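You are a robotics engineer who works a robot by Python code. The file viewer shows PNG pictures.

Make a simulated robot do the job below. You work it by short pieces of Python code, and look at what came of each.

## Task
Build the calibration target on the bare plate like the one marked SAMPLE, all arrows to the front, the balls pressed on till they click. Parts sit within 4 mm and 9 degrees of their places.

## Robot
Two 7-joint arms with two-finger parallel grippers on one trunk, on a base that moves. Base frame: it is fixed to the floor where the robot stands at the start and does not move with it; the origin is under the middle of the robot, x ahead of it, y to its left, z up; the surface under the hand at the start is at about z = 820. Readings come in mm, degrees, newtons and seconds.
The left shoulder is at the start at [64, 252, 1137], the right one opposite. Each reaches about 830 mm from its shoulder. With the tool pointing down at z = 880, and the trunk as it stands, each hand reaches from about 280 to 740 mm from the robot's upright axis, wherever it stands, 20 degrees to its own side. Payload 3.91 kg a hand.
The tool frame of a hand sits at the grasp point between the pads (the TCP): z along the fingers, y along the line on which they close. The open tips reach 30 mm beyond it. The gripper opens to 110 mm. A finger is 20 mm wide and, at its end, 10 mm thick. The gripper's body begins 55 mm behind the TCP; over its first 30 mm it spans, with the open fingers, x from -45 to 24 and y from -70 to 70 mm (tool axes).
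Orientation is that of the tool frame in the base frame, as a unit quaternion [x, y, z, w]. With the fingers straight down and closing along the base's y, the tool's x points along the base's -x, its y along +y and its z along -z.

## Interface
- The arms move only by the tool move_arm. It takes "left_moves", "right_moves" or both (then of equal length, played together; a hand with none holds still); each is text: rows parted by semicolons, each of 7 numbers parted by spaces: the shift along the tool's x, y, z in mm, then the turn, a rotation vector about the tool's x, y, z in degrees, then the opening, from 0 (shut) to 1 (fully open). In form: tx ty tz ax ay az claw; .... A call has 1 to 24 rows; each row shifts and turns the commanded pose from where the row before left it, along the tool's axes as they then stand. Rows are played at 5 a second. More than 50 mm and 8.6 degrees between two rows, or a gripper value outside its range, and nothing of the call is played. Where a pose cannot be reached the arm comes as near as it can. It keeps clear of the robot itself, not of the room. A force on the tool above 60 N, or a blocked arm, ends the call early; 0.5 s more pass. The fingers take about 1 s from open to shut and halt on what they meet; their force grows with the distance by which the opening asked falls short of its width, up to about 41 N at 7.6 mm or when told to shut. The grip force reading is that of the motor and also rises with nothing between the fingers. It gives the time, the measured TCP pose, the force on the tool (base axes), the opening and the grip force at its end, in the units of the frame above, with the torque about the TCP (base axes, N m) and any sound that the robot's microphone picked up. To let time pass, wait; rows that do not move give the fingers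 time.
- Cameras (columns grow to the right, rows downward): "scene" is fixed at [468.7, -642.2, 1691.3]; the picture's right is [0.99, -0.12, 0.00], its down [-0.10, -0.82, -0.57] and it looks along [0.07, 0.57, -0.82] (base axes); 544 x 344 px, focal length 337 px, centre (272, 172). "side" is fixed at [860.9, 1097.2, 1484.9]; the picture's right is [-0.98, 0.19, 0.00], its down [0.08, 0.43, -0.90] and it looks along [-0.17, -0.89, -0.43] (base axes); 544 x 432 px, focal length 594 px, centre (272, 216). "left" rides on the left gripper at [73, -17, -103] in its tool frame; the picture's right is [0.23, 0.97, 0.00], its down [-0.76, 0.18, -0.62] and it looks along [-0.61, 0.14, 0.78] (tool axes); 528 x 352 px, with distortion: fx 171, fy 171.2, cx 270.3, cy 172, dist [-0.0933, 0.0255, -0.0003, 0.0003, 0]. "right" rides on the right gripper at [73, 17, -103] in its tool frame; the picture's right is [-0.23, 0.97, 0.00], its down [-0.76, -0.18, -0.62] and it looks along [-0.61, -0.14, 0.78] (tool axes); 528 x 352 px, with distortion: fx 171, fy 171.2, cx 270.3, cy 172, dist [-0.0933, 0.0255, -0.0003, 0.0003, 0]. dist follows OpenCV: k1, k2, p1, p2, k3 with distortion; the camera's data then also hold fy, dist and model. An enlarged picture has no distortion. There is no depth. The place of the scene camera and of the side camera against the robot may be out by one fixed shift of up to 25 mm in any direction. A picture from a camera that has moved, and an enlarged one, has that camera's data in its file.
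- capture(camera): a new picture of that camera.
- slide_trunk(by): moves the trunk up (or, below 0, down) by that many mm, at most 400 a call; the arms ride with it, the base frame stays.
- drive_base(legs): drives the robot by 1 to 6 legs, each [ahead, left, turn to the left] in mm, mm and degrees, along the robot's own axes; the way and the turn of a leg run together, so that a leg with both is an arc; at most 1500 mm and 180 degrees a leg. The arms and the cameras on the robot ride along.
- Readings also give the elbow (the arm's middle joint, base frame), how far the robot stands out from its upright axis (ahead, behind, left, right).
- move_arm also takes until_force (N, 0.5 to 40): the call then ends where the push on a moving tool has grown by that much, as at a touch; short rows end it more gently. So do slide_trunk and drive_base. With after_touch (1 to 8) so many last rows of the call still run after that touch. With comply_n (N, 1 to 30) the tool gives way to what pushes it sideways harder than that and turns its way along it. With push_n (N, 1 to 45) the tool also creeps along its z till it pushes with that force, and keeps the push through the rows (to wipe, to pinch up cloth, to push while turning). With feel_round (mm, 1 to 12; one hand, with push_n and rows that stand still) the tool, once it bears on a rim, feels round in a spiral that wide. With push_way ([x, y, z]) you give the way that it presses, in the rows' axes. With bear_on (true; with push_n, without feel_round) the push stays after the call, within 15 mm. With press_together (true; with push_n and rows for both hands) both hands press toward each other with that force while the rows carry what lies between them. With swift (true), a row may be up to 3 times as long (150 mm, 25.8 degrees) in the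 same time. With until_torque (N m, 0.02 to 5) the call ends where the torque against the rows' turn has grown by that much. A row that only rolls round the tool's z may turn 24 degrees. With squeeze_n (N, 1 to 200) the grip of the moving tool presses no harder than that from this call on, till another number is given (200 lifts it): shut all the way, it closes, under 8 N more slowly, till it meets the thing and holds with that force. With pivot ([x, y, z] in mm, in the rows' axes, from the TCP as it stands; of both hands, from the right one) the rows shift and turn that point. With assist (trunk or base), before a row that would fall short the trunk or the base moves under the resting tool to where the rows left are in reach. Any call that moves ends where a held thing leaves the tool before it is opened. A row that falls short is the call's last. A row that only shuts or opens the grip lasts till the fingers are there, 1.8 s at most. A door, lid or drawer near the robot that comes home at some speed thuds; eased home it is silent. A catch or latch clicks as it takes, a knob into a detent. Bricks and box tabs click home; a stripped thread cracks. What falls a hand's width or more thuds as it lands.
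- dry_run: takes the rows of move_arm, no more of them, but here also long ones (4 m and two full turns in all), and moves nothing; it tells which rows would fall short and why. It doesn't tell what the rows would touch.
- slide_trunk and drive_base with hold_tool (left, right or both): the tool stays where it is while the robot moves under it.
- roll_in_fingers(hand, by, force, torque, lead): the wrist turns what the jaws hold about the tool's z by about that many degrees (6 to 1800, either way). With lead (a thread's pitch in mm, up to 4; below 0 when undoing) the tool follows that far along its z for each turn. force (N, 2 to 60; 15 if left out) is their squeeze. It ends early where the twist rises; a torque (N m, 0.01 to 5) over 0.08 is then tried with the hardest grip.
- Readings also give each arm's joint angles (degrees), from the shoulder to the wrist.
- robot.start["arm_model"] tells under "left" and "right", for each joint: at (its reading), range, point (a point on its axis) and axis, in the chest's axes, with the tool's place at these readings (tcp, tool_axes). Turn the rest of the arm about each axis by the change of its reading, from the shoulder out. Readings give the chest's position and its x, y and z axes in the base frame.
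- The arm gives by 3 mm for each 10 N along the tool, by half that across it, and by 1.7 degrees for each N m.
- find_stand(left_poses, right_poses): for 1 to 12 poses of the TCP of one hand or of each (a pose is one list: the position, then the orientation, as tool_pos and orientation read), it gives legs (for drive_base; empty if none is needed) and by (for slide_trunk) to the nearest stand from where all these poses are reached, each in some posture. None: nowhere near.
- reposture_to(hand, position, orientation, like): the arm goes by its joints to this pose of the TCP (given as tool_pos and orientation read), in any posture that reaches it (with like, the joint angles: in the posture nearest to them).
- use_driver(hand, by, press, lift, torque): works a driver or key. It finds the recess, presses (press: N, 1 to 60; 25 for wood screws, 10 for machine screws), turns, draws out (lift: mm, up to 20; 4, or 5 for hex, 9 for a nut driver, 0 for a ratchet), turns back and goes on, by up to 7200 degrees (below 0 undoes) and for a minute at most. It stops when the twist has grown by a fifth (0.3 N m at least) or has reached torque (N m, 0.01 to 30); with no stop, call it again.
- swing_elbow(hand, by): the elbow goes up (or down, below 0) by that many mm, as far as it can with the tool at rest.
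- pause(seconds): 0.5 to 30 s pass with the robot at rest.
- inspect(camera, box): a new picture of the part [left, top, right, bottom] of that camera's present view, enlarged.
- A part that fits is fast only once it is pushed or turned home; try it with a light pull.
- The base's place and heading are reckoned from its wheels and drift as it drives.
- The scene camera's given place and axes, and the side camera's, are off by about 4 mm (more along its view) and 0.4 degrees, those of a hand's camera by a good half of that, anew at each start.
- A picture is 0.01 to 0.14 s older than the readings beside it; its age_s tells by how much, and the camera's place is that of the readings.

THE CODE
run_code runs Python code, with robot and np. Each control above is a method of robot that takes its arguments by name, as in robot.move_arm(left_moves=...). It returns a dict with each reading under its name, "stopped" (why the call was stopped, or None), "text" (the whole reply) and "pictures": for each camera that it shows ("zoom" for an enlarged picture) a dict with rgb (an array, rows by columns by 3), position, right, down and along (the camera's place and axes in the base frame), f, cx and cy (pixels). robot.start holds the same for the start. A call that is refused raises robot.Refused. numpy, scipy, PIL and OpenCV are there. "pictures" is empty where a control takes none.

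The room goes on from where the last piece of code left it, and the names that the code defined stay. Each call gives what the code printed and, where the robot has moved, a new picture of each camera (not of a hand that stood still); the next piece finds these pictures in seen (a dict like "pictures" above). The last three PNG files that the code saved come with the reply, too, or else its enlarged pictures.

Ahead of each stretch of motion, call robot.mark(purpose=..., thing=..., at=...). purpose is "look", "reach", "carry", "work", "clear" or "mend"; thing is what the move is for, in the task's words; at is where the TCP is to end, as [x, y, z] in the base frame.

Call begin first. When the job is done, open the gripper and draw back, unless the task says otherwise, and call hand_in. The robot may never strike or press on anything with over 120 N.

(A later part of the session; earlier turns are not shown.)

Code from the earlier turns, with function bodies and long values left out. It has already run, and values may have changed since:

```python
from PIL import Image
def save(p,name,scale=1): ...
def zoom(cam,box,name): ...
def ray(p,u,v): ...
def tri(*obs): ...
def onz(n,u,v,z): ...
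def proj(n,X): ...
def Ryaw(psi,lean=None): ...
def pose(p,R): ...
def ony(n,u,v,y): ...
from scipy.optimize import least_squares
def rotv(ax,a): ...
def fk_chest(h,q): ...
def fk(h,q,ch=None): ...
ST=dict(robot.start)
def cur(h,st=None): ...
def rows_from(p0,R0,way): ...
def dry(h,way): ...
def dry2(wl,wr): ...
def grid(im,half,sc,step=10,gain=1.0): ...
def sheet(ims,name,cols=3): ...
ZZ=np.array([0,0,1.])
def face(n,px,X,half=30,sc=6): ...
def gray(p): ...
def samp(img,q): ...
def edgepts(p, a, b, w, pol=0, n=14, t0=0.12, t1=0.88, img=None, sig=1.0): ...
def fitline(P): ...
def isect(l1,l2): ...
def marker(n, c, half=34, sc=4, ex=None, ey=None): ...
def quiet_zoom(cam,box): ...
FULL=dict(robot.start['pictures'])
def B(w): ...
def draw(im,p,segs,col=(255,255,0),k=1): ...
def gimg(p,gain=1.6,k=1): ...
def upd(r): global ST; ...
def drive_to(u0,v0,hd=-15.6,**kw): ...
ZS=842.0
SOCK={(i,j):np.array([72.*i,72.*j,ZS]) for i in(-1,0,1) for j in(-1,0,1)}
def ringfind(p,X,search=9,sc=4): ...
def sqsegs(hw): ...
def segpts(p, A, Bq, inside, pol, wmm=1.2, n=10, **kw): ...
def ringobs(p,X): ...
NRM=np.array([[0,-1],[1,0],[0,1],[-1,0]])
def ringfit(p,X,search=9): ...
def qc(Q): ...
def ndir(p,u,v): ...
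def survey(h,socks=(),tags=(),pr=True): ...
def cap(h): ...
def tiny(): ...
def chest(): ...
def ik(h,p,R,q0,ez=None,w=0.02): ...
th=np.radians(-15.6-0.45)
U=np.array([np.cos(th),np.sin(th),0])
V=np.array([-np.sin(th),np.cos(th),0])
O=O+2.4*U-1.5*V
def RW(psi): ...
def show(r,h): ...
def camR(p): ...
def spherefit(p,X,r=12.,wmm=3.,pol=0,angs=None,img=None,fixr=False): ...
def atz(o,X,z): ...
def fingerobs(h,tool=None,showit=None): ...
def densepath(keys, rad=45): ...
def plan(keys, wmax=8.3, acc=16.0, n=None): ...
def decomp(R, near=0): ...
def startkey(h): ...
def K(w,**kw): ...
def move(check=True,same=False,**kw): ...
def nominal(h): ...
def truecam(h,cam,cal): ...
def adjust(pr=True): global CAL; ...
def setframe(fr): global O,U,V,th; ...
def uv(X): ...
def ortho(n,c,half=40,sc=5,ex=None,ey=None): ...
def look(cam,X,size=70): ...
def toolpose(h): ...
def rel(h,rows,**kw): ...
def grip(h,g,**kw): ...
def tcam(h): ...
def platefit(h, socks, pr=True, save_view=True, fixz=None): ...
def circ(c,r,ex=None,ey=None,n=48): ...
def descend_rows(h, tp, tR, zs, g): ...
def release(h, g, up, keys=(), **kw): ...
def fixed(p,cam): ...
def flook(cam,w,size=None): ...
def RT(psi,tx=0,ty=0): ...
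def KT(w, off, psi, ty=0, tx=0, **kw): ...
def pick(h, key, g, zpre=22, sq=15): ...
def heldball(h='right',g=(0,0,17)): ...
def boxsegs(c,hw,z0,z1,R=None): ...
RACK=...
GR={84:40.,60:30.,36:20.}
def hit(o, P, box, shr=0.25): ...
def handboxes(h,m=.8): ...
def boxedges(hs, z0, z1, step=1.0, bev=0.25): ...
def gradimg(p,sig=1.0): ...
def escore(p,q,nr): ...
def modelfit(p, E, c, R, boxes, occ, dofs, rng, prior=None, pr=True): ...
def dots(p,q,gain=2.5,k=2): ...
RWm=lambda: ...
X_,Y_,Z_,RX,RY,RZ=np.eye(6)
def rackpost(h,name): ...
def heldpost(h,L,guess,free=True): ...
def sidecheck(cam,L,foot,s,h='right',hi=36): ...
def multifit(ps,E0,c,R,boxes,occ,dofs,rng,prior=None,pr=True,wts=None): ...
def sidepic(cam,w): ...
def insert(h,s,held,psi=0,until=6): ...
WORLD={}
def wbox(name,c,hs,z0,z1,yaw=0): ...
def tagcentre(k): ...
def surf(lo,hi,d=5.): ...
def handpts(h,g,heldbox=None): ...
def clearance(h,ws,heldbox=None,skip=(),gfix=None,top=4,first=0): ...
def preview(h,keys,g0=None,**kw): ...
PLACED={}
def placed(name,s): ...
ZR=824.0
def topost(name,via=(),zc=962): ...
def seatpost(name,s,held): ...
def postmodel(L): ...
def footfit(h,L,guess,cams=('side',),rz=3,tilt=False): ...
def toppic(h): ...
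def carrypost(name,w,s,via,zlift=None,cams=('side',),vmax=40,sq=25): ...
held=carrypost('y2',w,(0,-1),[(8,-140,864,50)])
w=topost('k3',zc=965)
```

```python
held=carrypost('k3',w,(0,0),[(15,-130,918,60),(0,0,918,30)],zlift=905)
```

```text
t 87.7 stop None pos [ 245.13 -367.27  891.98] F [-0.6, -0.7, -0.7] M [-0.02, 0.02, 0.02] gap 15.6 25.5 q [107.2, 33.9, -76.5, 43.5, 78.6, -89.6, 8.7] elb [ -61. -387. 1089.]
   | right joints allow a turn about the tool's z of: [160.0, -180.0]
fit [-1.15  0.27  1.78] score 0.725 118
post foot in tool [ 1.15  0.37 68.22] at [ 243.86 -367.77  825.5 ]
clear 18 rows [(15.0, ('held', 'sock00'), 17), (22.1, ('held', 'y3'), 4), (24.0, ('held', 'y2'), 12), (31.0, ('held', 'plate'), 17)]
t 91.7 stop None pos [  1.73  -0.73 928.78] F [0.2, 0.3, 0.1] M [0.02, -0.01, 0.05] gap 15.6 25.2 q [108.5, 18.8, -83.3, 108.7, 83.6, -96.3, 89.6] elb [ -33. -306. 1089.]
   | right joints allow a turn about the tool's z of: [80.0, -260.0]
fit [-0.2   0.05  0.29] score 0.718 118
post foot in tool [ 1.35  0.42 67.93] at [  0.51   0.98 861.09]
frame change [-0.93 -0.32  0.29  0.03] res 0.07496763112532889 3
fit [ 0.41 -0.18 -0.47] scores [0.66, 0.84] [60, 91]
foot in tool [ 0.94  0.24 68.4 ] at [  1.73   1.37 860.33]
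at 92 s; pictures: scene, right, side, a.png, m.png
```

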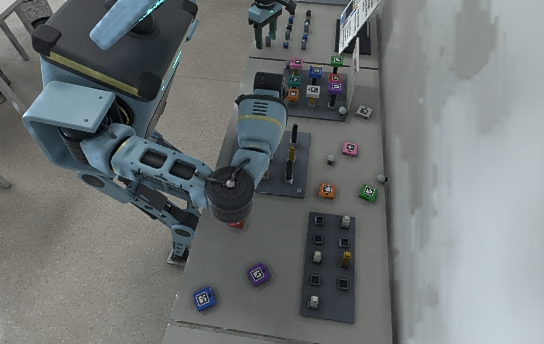

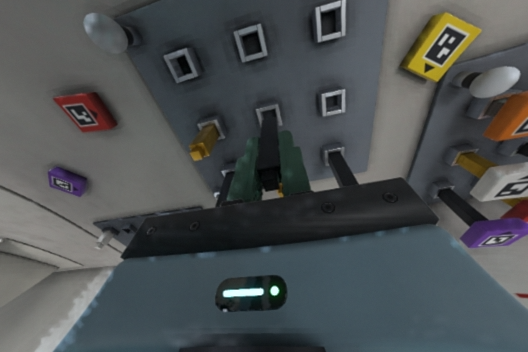

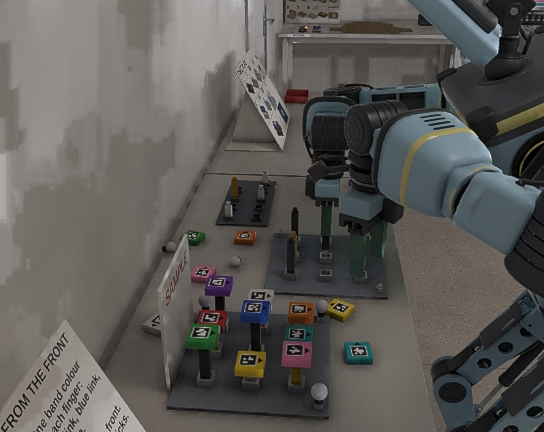

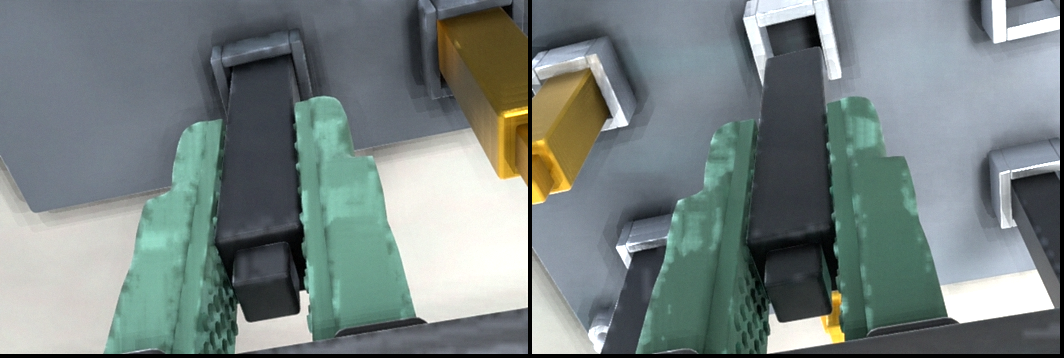

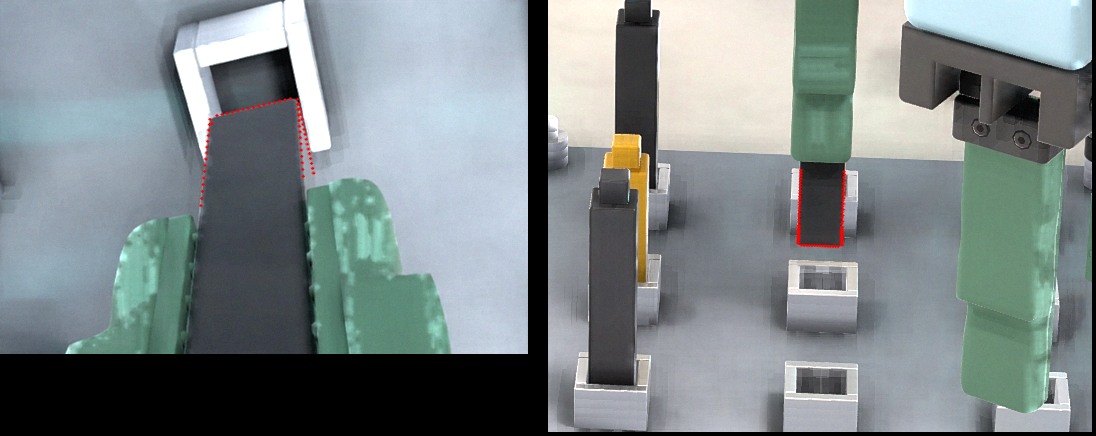

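```python
seatpost('k3',(0,0),held)
w=topost('w1',zc=975)
```

```text
t 94.7 stop stopped in row 10 (right hand): the force on the tool changed by as much as was asked; the commanded pose now lies on the row's line, as far along as the tool got pos [ -0.03  -1.01 895.09] F [0.3, -0.3, 0.5] M [0.0, -0.02, -0.01] gap 15.6 24.9 q [105.9, 19.3, -86.4, 108.7, 80.1, -93.2, 89.3] elb [ -34. -308. 1072.]
   | right joints allow a turn about the tool's z of: [90.0, -260.0]
   | stopped in row 10 (right hand): the force on the tool changed by as much as was asked; the commanded pose now lies on the row's line, as far along as the tool got
frame change [ 1.02 -0.63 -0.54 -0.07] res 0.003619535759682435 2
foot [ -0.56  -0.1  826.78]
clear 15 rows [(6.5, ('finger', 'k3'), 2), (9.0, ('finger', 'w1'), 14), (25.5, ('finger', 'sock00'), 0), (27.0, ('finger', 'k1'), 5)]
t 98.7 stop None pos [ 173.48 -311.67  893.58] F [0.1, -0.5, 0.4] M [-0.01, -0.01, -0.02] gap 34.3 0.0 q [105.4, 46.3, -79.5, 78.1, 81.8, -90.4, 31.6] elb [-104. -444. 1084.]
   | right joints allow a turn about the tool's z of: [140.0, -200.0]
fit [-0.01 -1.17  2.47] score 0.742 176
[ 174.19 -312.47  826.47]
at 99 s; pictures: scene, right, side, a.png
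```

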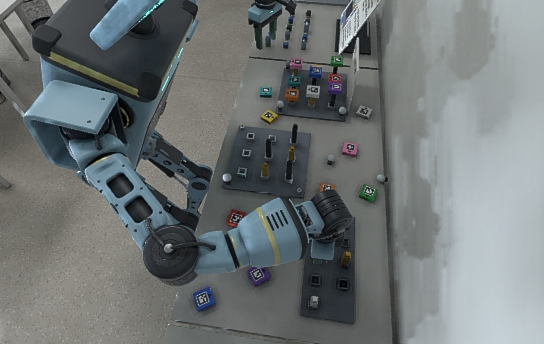

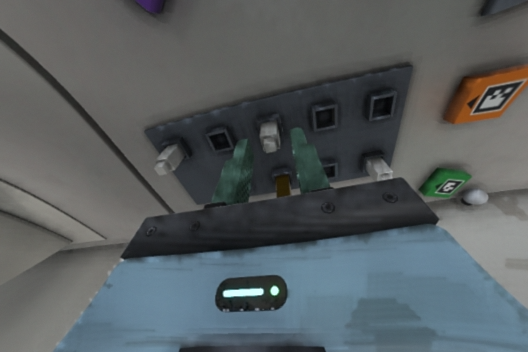

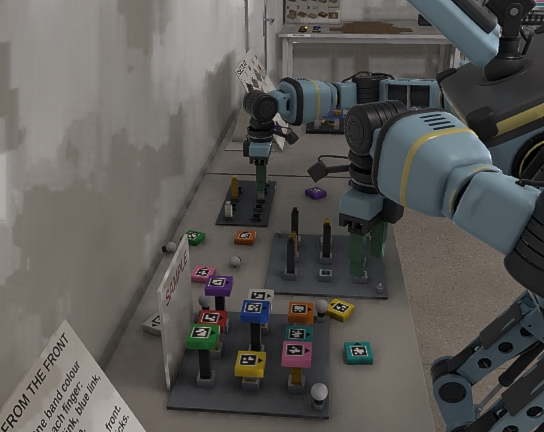

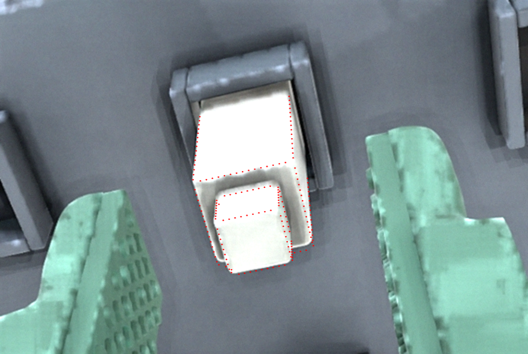

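```python
def rackz(w,f=.5):
    # pull the fitted foot part of the way to the rack's known height, along the line of sight
    o=uv(tcam('right')[0]);t=np.asarray(w)+[0,0,40];return atz(o,t,t[2]+f*(ZR-w[2]))-[0,0,40]
w=rackz(w);print(w)
held=carrypost('w1',w,(0,1),[(110,-170,940,80),(0,72,942,35)],zlift=885)
```

```text
[ 174.87 -312.63  825.23]
t 101.0 stop None pos [ 175.09 -311.83  873.88] F [-0.4, 0.3, -0.4] M [0.0, -0.01, 0.02] gap 14.9 24.2 q [104.3, 45.8, -81.5, 76.7, 81.6, -87.4, 31.0] elb [-105. -444. 1082.]
   | right joints allow a turn about the tool's z of: [140.0, -200.0]
fit [-0.78  0.17  0.22] score 0.785 112
post foot in tool [ 0.78  0.27 49.78] at [ 175.16 -312.2   824.17]
clear 18 rows [(15.0, ('held', 'sock01'), 17), (22.6, ('held', 'k1'), 9), (25.6, ('held', 'k3'), 12), (31.0, ('held', 'plate'), 17)]
t 105.0 stop None pos [ -3.76  71.59 908.08] F [0.1, -0.6, 0.2] M [-0.02, -0.01, -0.01] gap 14.9 23.9 q [108.2, 6.9, -86.7, 98.6, 81.9, -93.6, 91.3] elb [ -24. -238. 1082.]
   | right joints allow a turn about the tool's z of: [80.0, -260.0]
fit [-1.38  0.54  2.89] score 0.739 114
post foot in tool [ 2.16  0.8  46.89] at [ -4.64  71.52 862.12]
frame change [-0.96 -1.42 -0.1  -0.01] res 0.06488236817369852 3
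fit [ 1.24 -0.56 -2.87] scores [0.82, 0.73] [42, 57]
foot in tool [ 0.91  0.25 49.77] at [ -2.89  72.6  859.35]
at 105 s; pictures: scene, right, side, a.png, m.png
```

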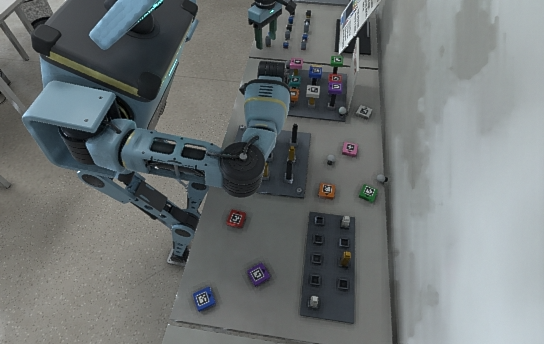

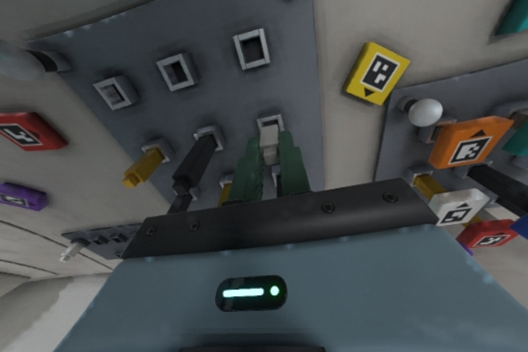

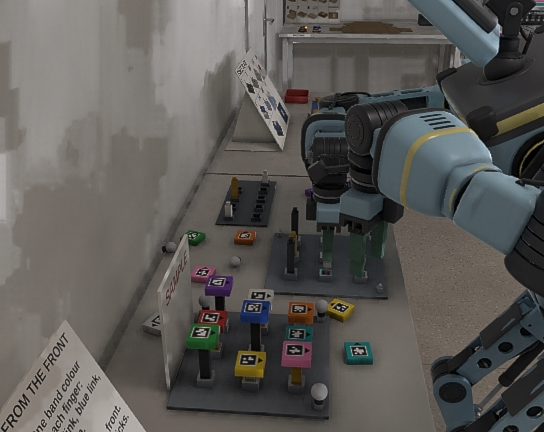

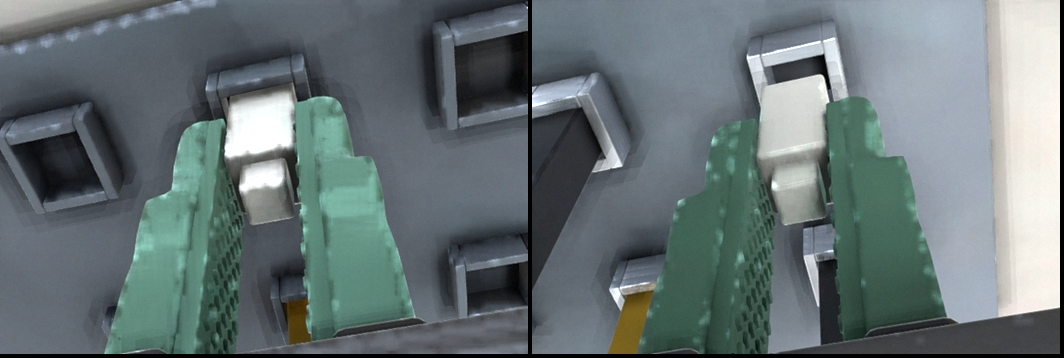

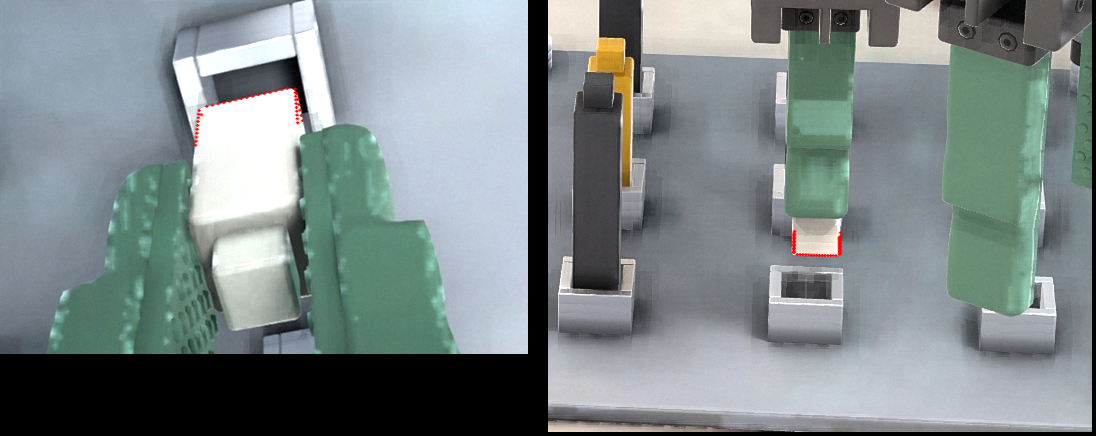

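```python
seatpost('w1',(0,1),held)
w=topost('y3',zc=975)
```

```text
t 108.0 stop stopped in row 10 (right hand): the force on the tool changed by as much as was asked; the commanded pose now lies on the row's line, as far along as the tool got pos [ -0.25  72.94 876.18] F [0.2, 0.4, 0.3] M [0.03, 0.0, 0.01] gap 14.9 24.0 q [105.3, 6.9, -88.9, 97.6, 78.2, -91.2, 91.0] elb [ -27. -236. 1068.]
   | right joints allow a turn about the tool's z of: [90.0, -260.0]
   | stopped in row 10 (right hand): the force on the tool changed by as much as was asked; the commanded pose now lies on the row's line, as far along as the tool got
frame change [ 0.02  0.49 -0.39 -0.13] res 0.06017070382620204 3
foot [  0.16  72.69 827.17]
clear 17 rows [(7.8, ('finger', 'sock01'), 0), (8.3, ('finger', 'w1'), 0), (9.0, ('finger', 'y3'), 15), (19.5, ('body', 'k3'), 0)]
t 112.4 stop None pos [ 242.46 -312.25  904.58] F [0.6, -0.1, -0.5] M [0.0, -0.01, -0.02] gap 34.0 0.0 q [109.5, 32.5, -81.1, 50.9, 82.0, -90.0, 18.5] elb [ -56. -379. 1101.]
   | right joints allow a turn about the tool's z of: [150.0, -190.0]
fit [-0.43 -0.78  0.33] score 0.745 185
[ 243.87 -312.08  824.33]
at 112 s; pictures: scene, right, side, a.png
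```

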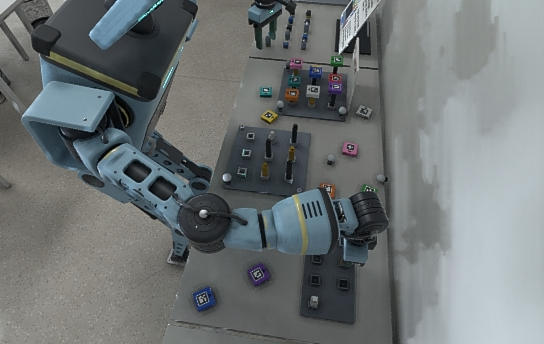

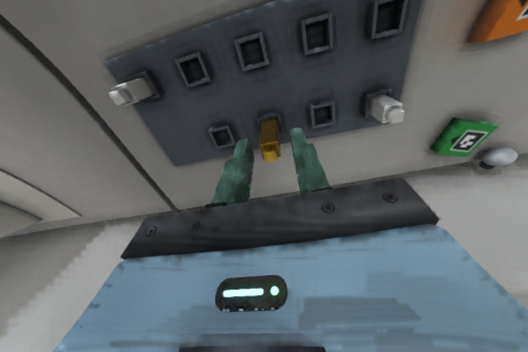

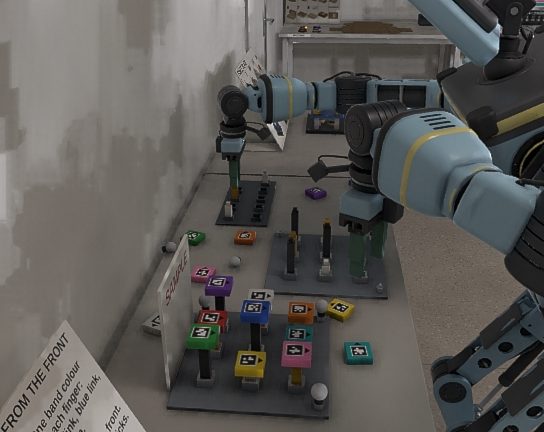

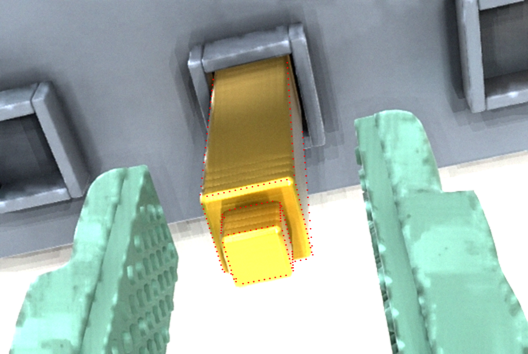

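```python
def worldocc(skip=(),m=.6):
    Rw=RWm();return [(B(c),Rw@R,hs+m) for k,(c,R,hs) in WORLD.items() if k not in skip and not k.startswith('sock') and k not in('table','wall','plate','rack','splate')]
def platefit2(h,extra=(),skip=(),pr=True):
    # edge fit of all socket rims that this view shows; sets the frame
    o,Rc=tcam(h);occ=handboxes(h,1.5)+worldocc(skip,1.5)+list(extra);pics={}
    for s in SOCK:
        X=B(SOCK[s]);d=(X-o)@Rc
        if d[2]<20: continue
        q=proj(FULL[h],X)
        if not(25<q[0]<503 and 14<q[1]<300) or np.hypot(d[0],d[1])/d[2]>1.6: continue
        P=np.array([X+a*U+b*V for a in(-11,0,11) for b in(-11,0,11)]);v=np.ones(9,bool)
        for b in occ: v&=~hit(o,P,b,0)
        if v.sum()>=3: pics[s]=(look(h,X,52),v.sum())
    if not pics: print('no sockets');return None
    fr0=np.array([*O,np.degrees(th)]);sh=[]
    for s,(p,n) in pics.items():
        X1,sc=ringfind(p,B(SOCK[s]),5);sh.append((sc,X1-B(SOCK[s])))
    sh.sort(key=lambda a:-a[0]);fr=fr0+np.r_[sh[0][1],0] if sh[0][0]>.45 else fr0
    for it in range(3):
        setframe(fr);ob=[]
        for s,(p,n) in pics.items():
            X=B(SOCK[s])
            for kind,k,a,b,g in ringobs(p,X):
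                if kind=='i' and s in PLACED: continue
                P=onz(p,a,b,X[2])[None]
                if g<1.5 or any(hit(o,P,bx,0)[0] for bx in occ): continue
                ob.append((SOCK[s],NRM[k],kind=='i',ray(p,a,b)[1],s))
        C=np.array([x[0] for x in ob]);N=np.array([x[1] for x in ob]);io=np.array([x[2] for x in ob]);Dd=np.array([x[3] for x in ob])
        def f(x):
            P=o+Dd*((ZS+x[2]-o[2])/Dd[:,2])[:,None];W=(P-x[:3])@rotv(ZZ,np.radians(x[3]))-C
            return np.r_[((W[:,:2]*N).sum(1)-np.where(io,x[5],x[4]))/.15,(x[3]-fr0[3])/.1,(x[2]-fr0[2])/.6,(x[4]-12.62)/.03,(x[5]-8.7)/.03]
        res=least_squares(f,[*fr,12.62,8.7],loss='cauchy');fr=res.x[:4]
    setframe(fr);rr=res.fun[:-4]*.15
    if pr: print('plate',(fr-fr0),res.x[4:],'med',np.median(np.abs(rr)).round(3),{s:int(sum(1 for x,e in zip(ob,rr) if x[4]==s and abs(e)<.25)) for s in pics})
    return fr
def heldpostbox(h,L,t):
    p0,R0=toolpose(h);return (p0+R0@(np.asarray(t)-[0,0,(L+8)/2]),R0,[9.5,9.5,(L+8)/2+2.5])
def carrypost(name,w,s,via,zlift=None,cams=('side',),vmax=40,sq=25):
    h='right';L=RACK[name][2];off=GR[L]+30
    r=pick(h,K(w+[0,0,off],psi=0),34,zpre=12,sq=sq);assert 13<ST['right_finger_gap']<17.5 and not r['stopped']
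    pa=toppic(h);t0,_=heldpost(h,L,[0,.1,off])
    zl=(zlift or 861)+off
    keys=[K([w[0],w[1],zl],psi=0,r=18 if zlift is None else 30,v=min(28,vmax))]+[K([a,b,z+off],r=r_,v=vmax) for a,b,z,r_ in via]+[K([SOCK[s][0],SOCK[s][1],856+off],psi=0,g=0,v=min(28,vmax))]
    c=preview(h,keys,heldbox=([-8,-8,off-L-8],[8,8,off]),skip=(name,'rack'),gfix=16,first=2);assert c>6
    robot.mark(purpose='carry',thing='post',at=B([SOCK[s][0],SOCK[s][1],826+off]).tolist())
    r=move(right=keys);assert not r['stopped']
    pb=toppic(h);sheet([gimg(pa,1.6),gimg(pb,1.6)],'a.png',2)
    platefit2(h,[heldpostbox(h,L,t0)],skip=(name,))
    return footfit(h,L,t0,cams)
held=carrypost('y3',rackz(w),(-1,1),[(-62,-135,892,70),(-68,60,880,20)],zlift=872,cams=())
t=sidepic('side',[-72,72,855]);save(t,'b.png')
```

```text
t 114.3 stop None pos [ 244.24 -311.95  884.58] F [-0.2, 0.1, -0.2] M [0.01, -0.02, -0.01] gap 15.3 22.5 q [107.6, 31.8, -81.0, 49.4, 81.2, -88.1, 17.7] elb [ -56. -377. 1088.]
   | right joints allow a turn about the tool's z of: [150.0, -190.0]
fit [ 0.77  0.07 -1.44] score 0.769 123
post foot in tool [-0.77  0.17 61.44] at [ 244.95 -312.57  823.41]
clear 18 rows [(14.0, ('held', 'sock-11'), 17), (30.0, ('held', 'plate'), 17), (32.9, ('held', 'ballFR'), 12), (33.6, ('held', 'pinFL'), 17)]
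t 118.3 stop None pos [-73.12  73.51 915.88] F [0.0, -0.5, 0.0] M [0.02, -0.02, -0.01] gap 15.3 22.3 q [107.0, 6.1, -86.0, 111.1, 81.7, -96.0, 104.6] elb [ -24. -231. 1077.]
   | right joints allow a turn about the tool's z of: [70.0, -270.0]
plate [-1.06 -0.72  0.33  0.07] [12.59  8.67] med 0.041 {(-1, -1): 79, (-1, 0): 76, (-1, 1): 34, (0, -1): 24}
fit [ 0.09 -0.15  0.04] scores [0.74] [50]
foot in tool [-0.86  0.02 61.4 ] at [-70.48  73.73 855.93]
at 118 s; pictures: scene, right, side, a.png, m.png, b.png
```

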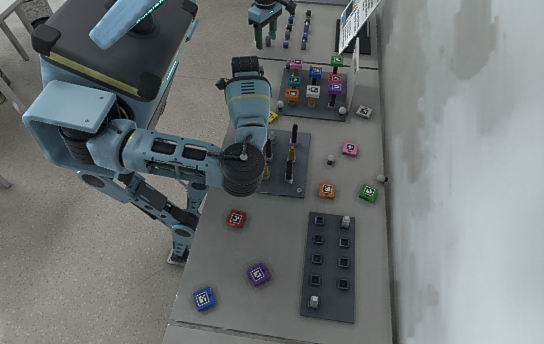

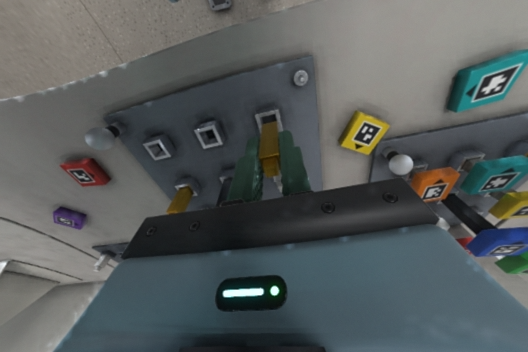

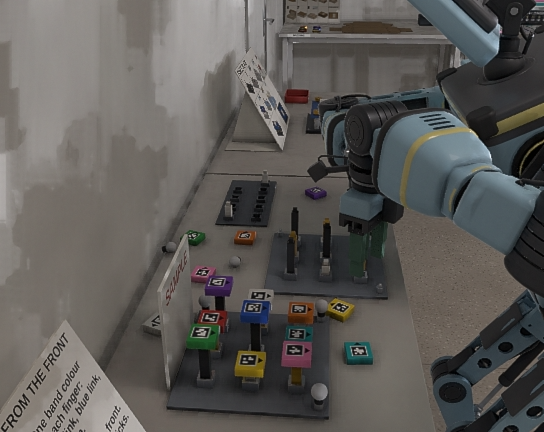

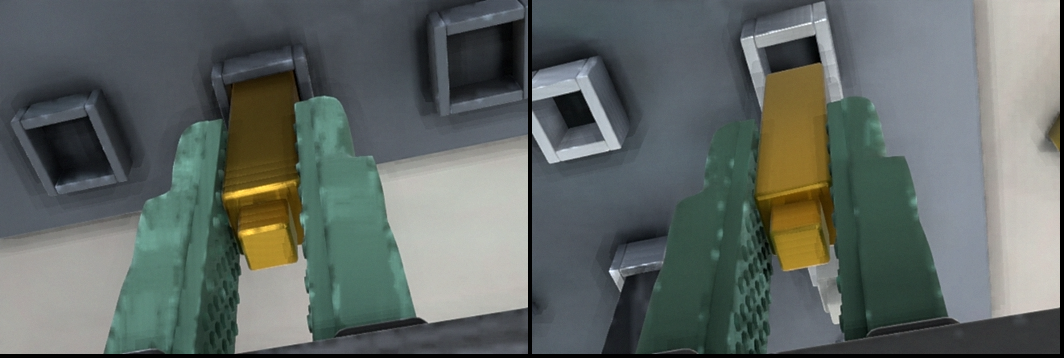

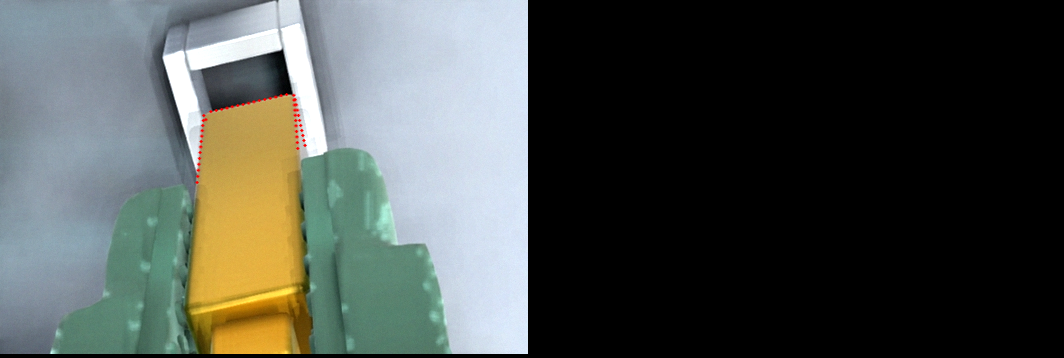

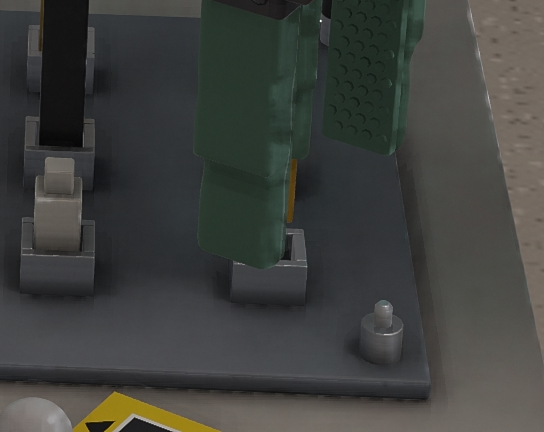

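```python
def footfit(h,L,guess,cams=('side',),rz=3,tilt=False):
    p0,R0=toolpose(h);_,bx=postmodel(L);hi=min(L,guess[2]-30+14);E=boxedges((8,8),0,hi);E=E[E[:,2]<hi-.5]
    Rp=R0@np.diag([-1.,1,-1]);c=p0+R0@np.asarray(guess,float);ps=[look(h,c+[0,0,12],50)]+[sidepic(cam,uv(c)+[0,0,8]) for cam in cams]
    dofs=[X_,Y_,Z_]+([RY] if tilt else []);rng=[3,.7,rz]+([3] if tilt else []);pri=[4,.8,max(rz,2.5) if cams else .4]+([4] if tilt else [])
    cc,Rr,qs,x=multifit(ps,E,c,Rp,bx,handboxes(h)+handboxes('left',2.5),dofs,rng,prior=pri)
    t=R0.T@(cc-p0);print('foot in tool',t,'at',uv(cc));sheet([dots(p,q,2.2,1) for p,q in zip(ps,qs)],'m.png',2);return t
h2=footfit('right',60,held)
```

```text
code54:17: RuntimeWarning: Mean of empty slice.
  def each(X): return [S[np.arange(len(J))[None,:],np.clip(np.round((X@J.T+45)*4).astype(int),0,len(s)-1)].mean(1) for J,S,_ in data]
numpy/_core/_methods.py:136: RuntimeWarning: invalid value encountered in divide
  ret = um.true_divide(
fit [-3.63 -0.85 -3.63] scores [0.33, nan] [49, 0]
foot in tool [ 2.77 -0.83 65.03] at [-74.11  72.9  852.3 ]
at 118 s; pictures: m.png
```

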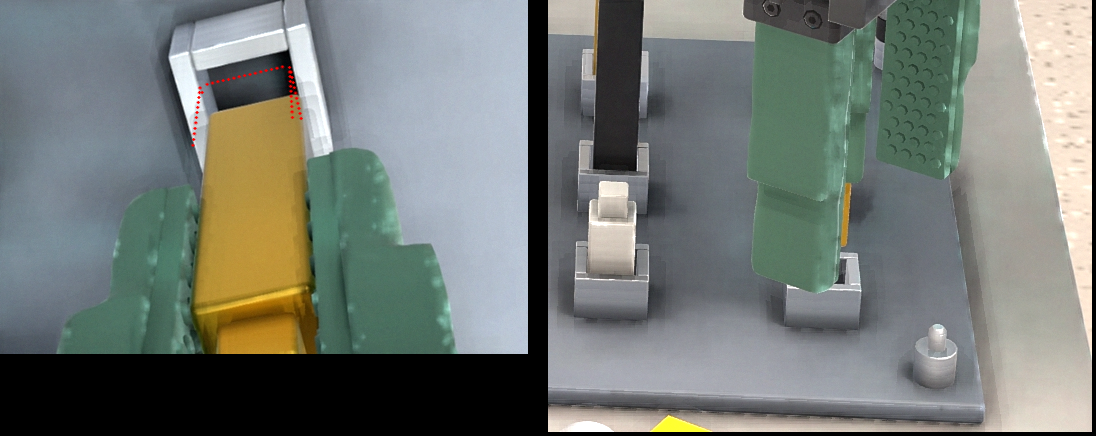

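```python
p0,R0=toolpose('right');c=p0+R0@held;t=sidepic('side',uv(c))
for sv in(-1,1):
    a,b=proj(t,np.array([c+(-7.75)*U+sv*7.75*V+[0,0,z] for z in(2,18)]));P=edgepts(t,a,b,6,0,n=8,img=np.asarray(t['rgb']).astype(float)[...,0]);d=(b-a)/np.linalg.norm(b-a)
    print(sv,a,b,((P[:,:2]-a)@np.array([d[1],-d[0]])).round(2))
print('mm per px',np.linalg.norm(c-t['position'])/t['f'])
im=gimg(t,2.2,4);draw(im,t,boxsegs(c,7.8,0,25)+boxsegs(B(SOCK[(-1,1)]),12.6,0,0),k=4);q=(proj(t,c)*4).astype(int)
Image.fromarray(im[q[1]-300:q[1]+300,q[0]-300:q[0]+300]).save('m.png')
```

```text
-1 [294.84 198.99] [297.77 158.51] [-5.78 -5.66 -5.57 -5.89 -5.69 -5.69 -6.12 -5.94]
1 [297.11 222.37] [300.09 181.56] [-1.54 -1.49 -1.77 -1.56 -1.6  -1.86 -1.7  -1.56]
mm per px 0.346492354137395
at 118 s; pictures: m.png
```

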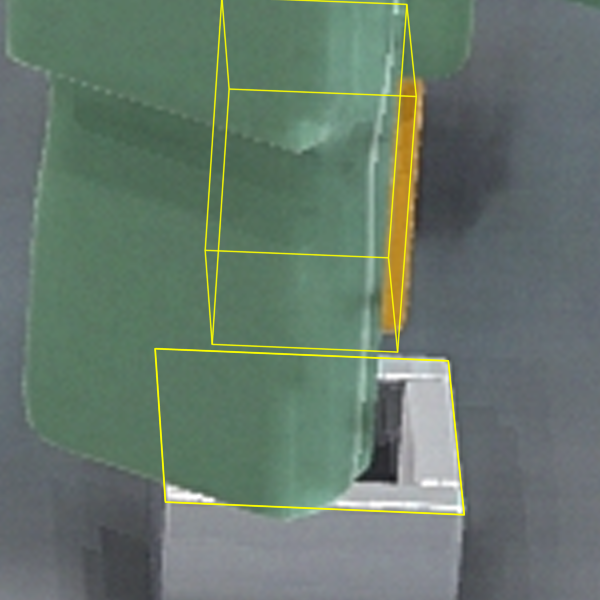

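```python
held=np.array([-.2,.2,59.8])
def seatpost(name,s,held):
    h='right';robot.mark(purpose='carry',thing='post',at=(B([SOCK[s][0],SOCK[s][1],826])-RW(0)@held).tolist())
    r=insert(h,s,held);L=RACK[name][2];PLACED[s]=L
    platefit2(h,[heldpostbox(h,L,held)],skip=(name,))
    f=uv(toolpose(h)[0]+toolpose(h)[1]@held);print('foot',f);assert f[2]<828.5;placed(name,s)
seatpost('y3',(-1,1),held)
w=topost('w3',zc=972)
```

```text
t 121.1 stop stopped in row 10 (right hand): the force on the tool changed by as much as was asked; the commanded pose now lies on the row's line, as far along as the tool got pos [-70.55  72.47 884.85] F [-0.2, 0.3, 0.4] M [-0.01, 0.0, 0.02] gap 15.3 22.3 q [104.9, 6.4, -89.6, 110.5, 78.5, -93.5, 104.2] elb [ -24. -232. 1067.]
   | right joints allow a turn about the tool's z of: [70.0, -270.0]
   | stopped in row 10 (right hand): the force on the tool changed by as much as was asked; the commanded pose now lies on the row's line, as far along as the tool got
plate [ 0.28 -0.94 -0.53 -0.11] [12.59  8.62] med 0.052 {(-1, -1): 77, (-1, 0): 73, (-1, 1): 9, (0, -1): 13}
foot [-71.71  71.94 826.97]
clear 16 rows [(7.1, ('finger', 'y3'), 0), (9.0, ('finger', 'w3'), 15), (17.2, ('finger', 'sock-11'), 0), (23.2, ('finger', 'pinFL'), 0)]
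t 125.3 stop None pos [ 243.34 -198.23  896.28] F [-0.2, 0.8, 0.2] M [0.01, -0.03, 0.0] gap 34.2 0.0 q [108.4, 23.0, -80.8, 53.6, 80.2, -89.8, 30.3] elb [ -36. -332. 1090.]
   | right joints allow a turn about the tool's z of: [140.0, -200.0]
fit [ 1.13 -0.61 -0.67] score 0.691 176
[ 245.43 -199.91  823.33]
at 125 s; pictures: scene, right, side, a.png
```

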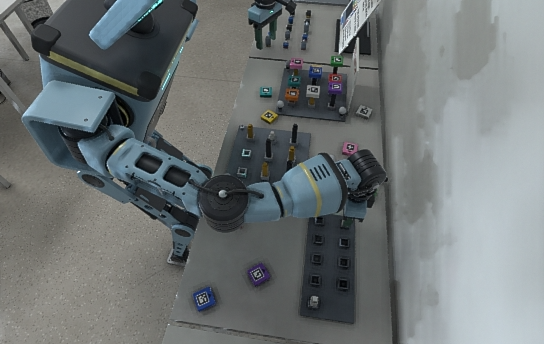

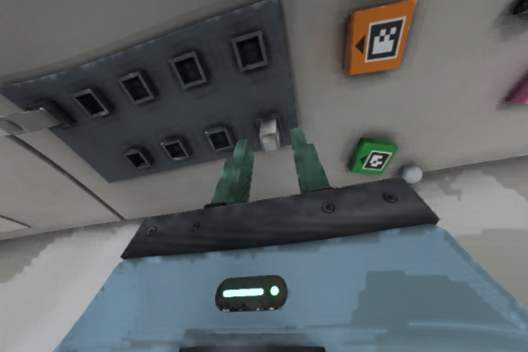

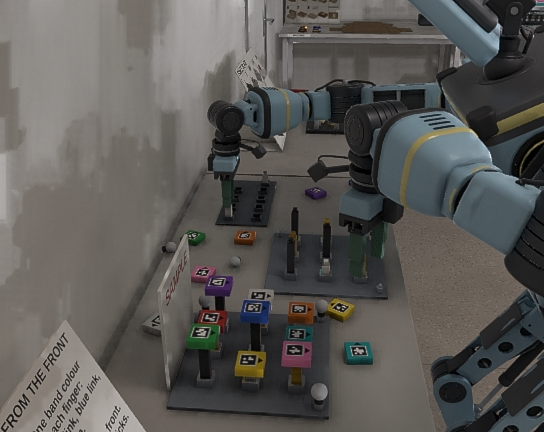

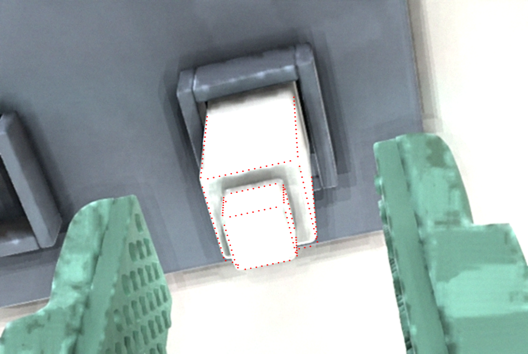

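```python
held=carrypost('w3',rackz(w)+[0,0,.6],(-1,0),[(-64,-140,890,70),(-69,-12,878,15)],zlift=870,cams=())
p0,R0=toolpose('right');c=p0+R0@held;t=sidepic('side',uv(c))
im=gimg(t,2.2,4);draw(im,t,boxsegs(c,7.8,0,25)+boxsegs(B(SOCK[(-1,0)]),12.6,0,0),k=4);q=(proj(t,c)*4).astype(int)
Image.fromarray(im[q[1]-250:q[1]+250,q[0]-250:q[0]+250]).save('b.png')
```

```text
t 127.5 stop None pos [ 245.25 -199.44  872.88] F [0.8, -1.0, -0.1] M [0.01, 0.0, 0.04] gap 15.2 24.0 q [106.5, 22.0, -80.9, 51.3, 79.3, -88.1, 29.1] elb [ -35. -325. 1082.]
   | right joints allow a turn about the tool's z of: [140.0, -200.0]
fit [-1.49  0.32  1.54] score 0.733 117
post foot in tool [ 1.49  0.42 48.46] at [ 243.67 -198.27  826.36]
clear 15 rows [(14.0, ('held', 'sock-10'), 14), (27.9, ('held', 'ballFR'), 10), (30.0, ('held', 'plate'), 14), (34.0, ('finger', 'sock-10'), 14)]
t 130.8 stop None pos [-73.69  -0.87 903.18] F [-0.5, 0.0, 0.1] M [-0.04, -0.01, -0.01] gap 15.2 24.4 q [104.5, 18.8, -86.1, 121.9, 79.9, -96.3, 102.7] elb [ -34. -304. 1066.]
   | right joints allow a turn about the tool's z of: [70.0, -270.0]
plate [-0.34  0.34 -0.15  0.05] [12.55  8.65] med 0.039 {(-1, -1): 75, (-1, 0): 30, (-1, 1): 24, (0, 1): 24}
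fit [0.59 0.02 0.01] scores [0.79] [42]
foot in tool [ 0.9   0.44 48.46] at [-72.84   0.52 855.75]
at 131 s; pictures: scene, right, side, a.png, m.png, b.png
```

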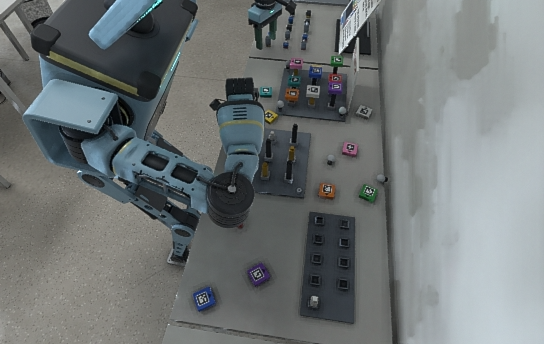

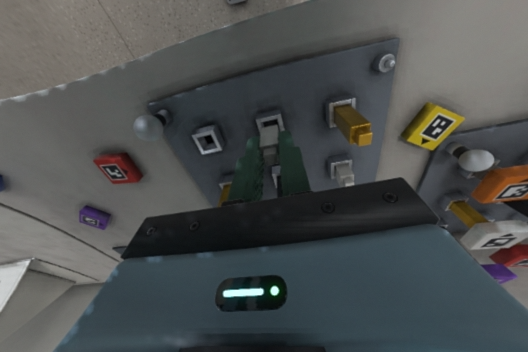

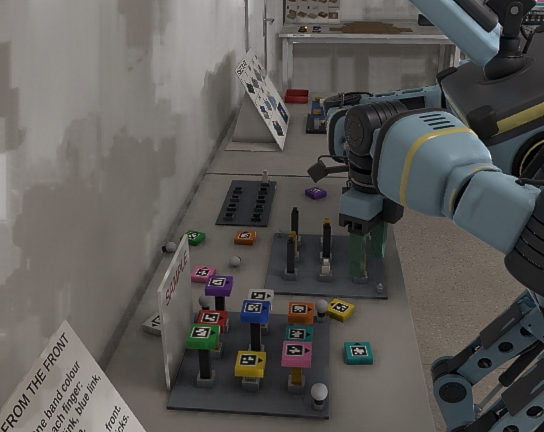

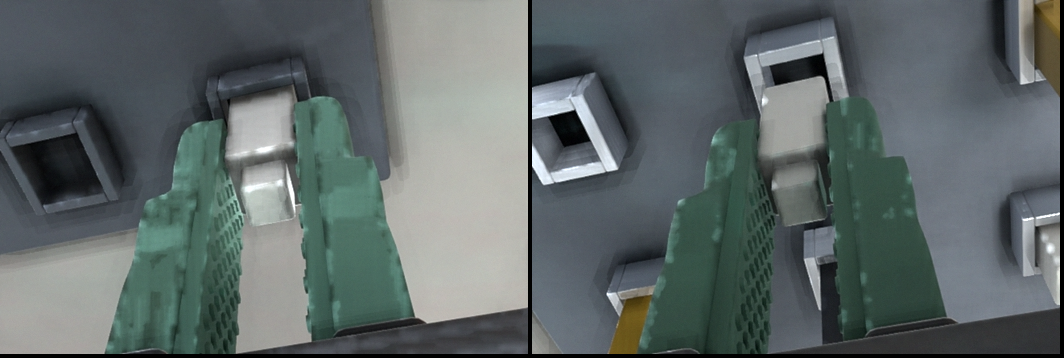

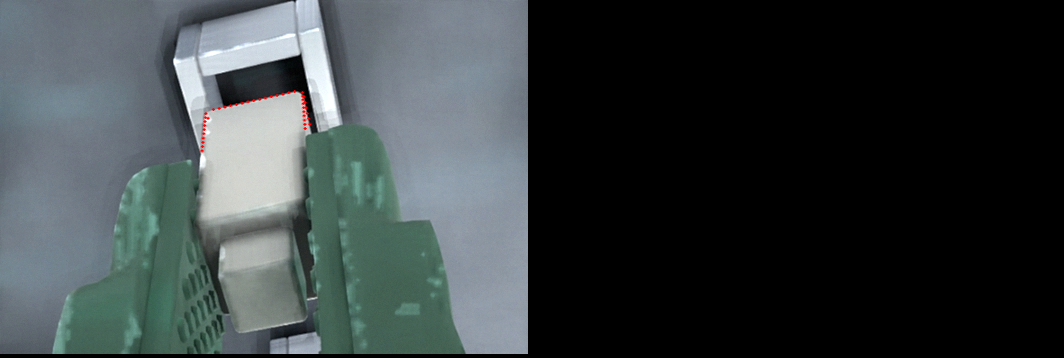

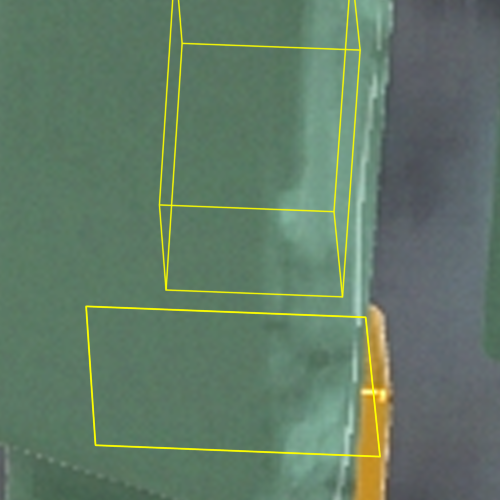

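```python
held=np.array([.5,.3,49.4])
seatpost('w3',(-1,0),held)
w=topost('w2',zc=968)
```

```text
t 133.0 stop None pos [-71.86  -0.53 876.13] F [-1.1, -0.9, 5.1] M [0.01, 0.04, 0.04] gap 15.2 24.3 q [101.8, 19.1, -88.6, 120.9, 75.9, -94.4, 101.7] elb [ -37. -306. 1054.]
   | right joints allow a turn about the tool's z of: [80.0, -270.0]
plate [ 0.29 -0.64 -0.21 -0.22] [12.55  8.64] med 0.044 {(-1, -1): 75, (-1, 0): 9, (-1, 1): 24}
foot [-71.84   0.23 827.15]
clear 18 rows [(7.8, ('finger', 'sock-10'), 0), (8.8, ('finger', 'w3'), 0), (9.0, ('finger', 'w2'), 17), (22.5, ('finger', 'plate'), 0)]
t 138.1 stop None pos [ 174.6  -423.25  890.78] F [-0.3, 0.6, -0.5] M [0.02, -0.01, -0.03] gap 33.9 0.1 q [105.8, 52.8, -80.6, 67.6, 83.7, -88.1, 14.8] elb [-131. -474. 1098.]
   | right joints allow a turn about the tool's z of: [160.0, -180.0]
fit [ 0.21 -1.29  0.73] score 0.769 176
[ 174.41 -424.49  824.73]
at 138 s; pictures: scene, right, side, a.png
```

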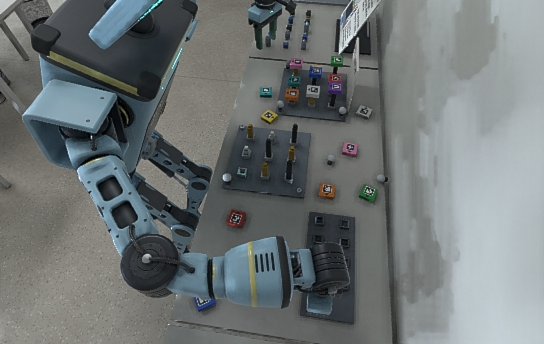

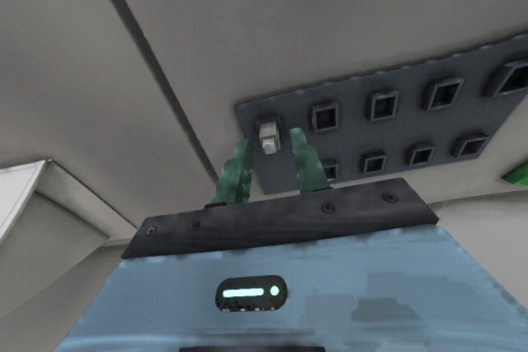

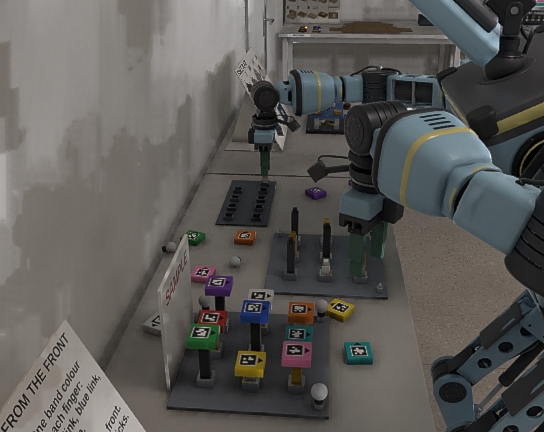

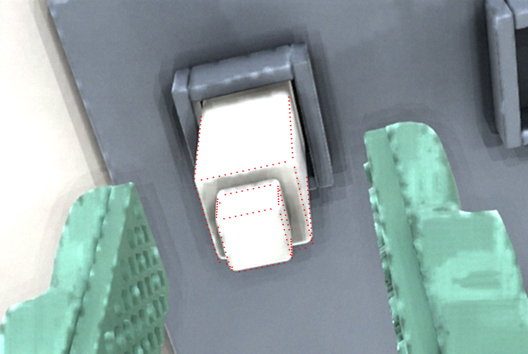

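```python
held=carrypost('w2',rackz(w),(-1,-1),[(-58,-125,880,40)],zlift=870,cams=())
```

```text
t 140.2 stop None pos [ 174.88 -425.67  875.18] F [-0.1, -0.2, 0.6] M [0.01, 0.06, -0.04] gap 15.1 24.4 q [104.0, 52.3, -80.6, 66.5, 83.2, -86.3, 14.2] elb [-130. -471. 1087.]
   | right joints allow a turn about the tool's z of: [160.0, -180.0]
fit [-0.01  0.06 -0.73] score 0.747 114
post foot in tool [ 0.01  0.16 50.73] at [ 175.04 -425.28  823.35]
clear 15 rows [(14.0, ('held', 'sock-1-1'), 14), (17.6, ('finger', 'ballFR'), 14), (20.7, ('held', 'ballFR'), 13), (30.0, ('held', 'plate'), 14)]
t 143.6 stop None pos [-72.74 -72.62 902.58] F [-0.3, 0.0, 0.2] M [0.02, 0.02, 0.01] gap 15.1 24.0 q [102.9, 32.5, -84.0, 130.6, 80.0, -96.4, 97.4] elb [ -66. -381. 1065.]
   | right joints allow a turn about the tool's z of: [80.0, -270.0]
plate [-0.96 -0.13  0.6  -0.07] [12.56  8.71] med 0.061 {(-1, -1): 26, (-1, 0): 23, (-1, 1): 24, (0, 0): 24, (0, 1): 21}
fit [-0.34  0.14  0.28] scores [0.86] [40]
foot in tool [ 0.34  0.3  50.46] at [-72.32 -71.71 854.1 ]
at 144 s; pictures: scene, right, side, a.png, m.png
```

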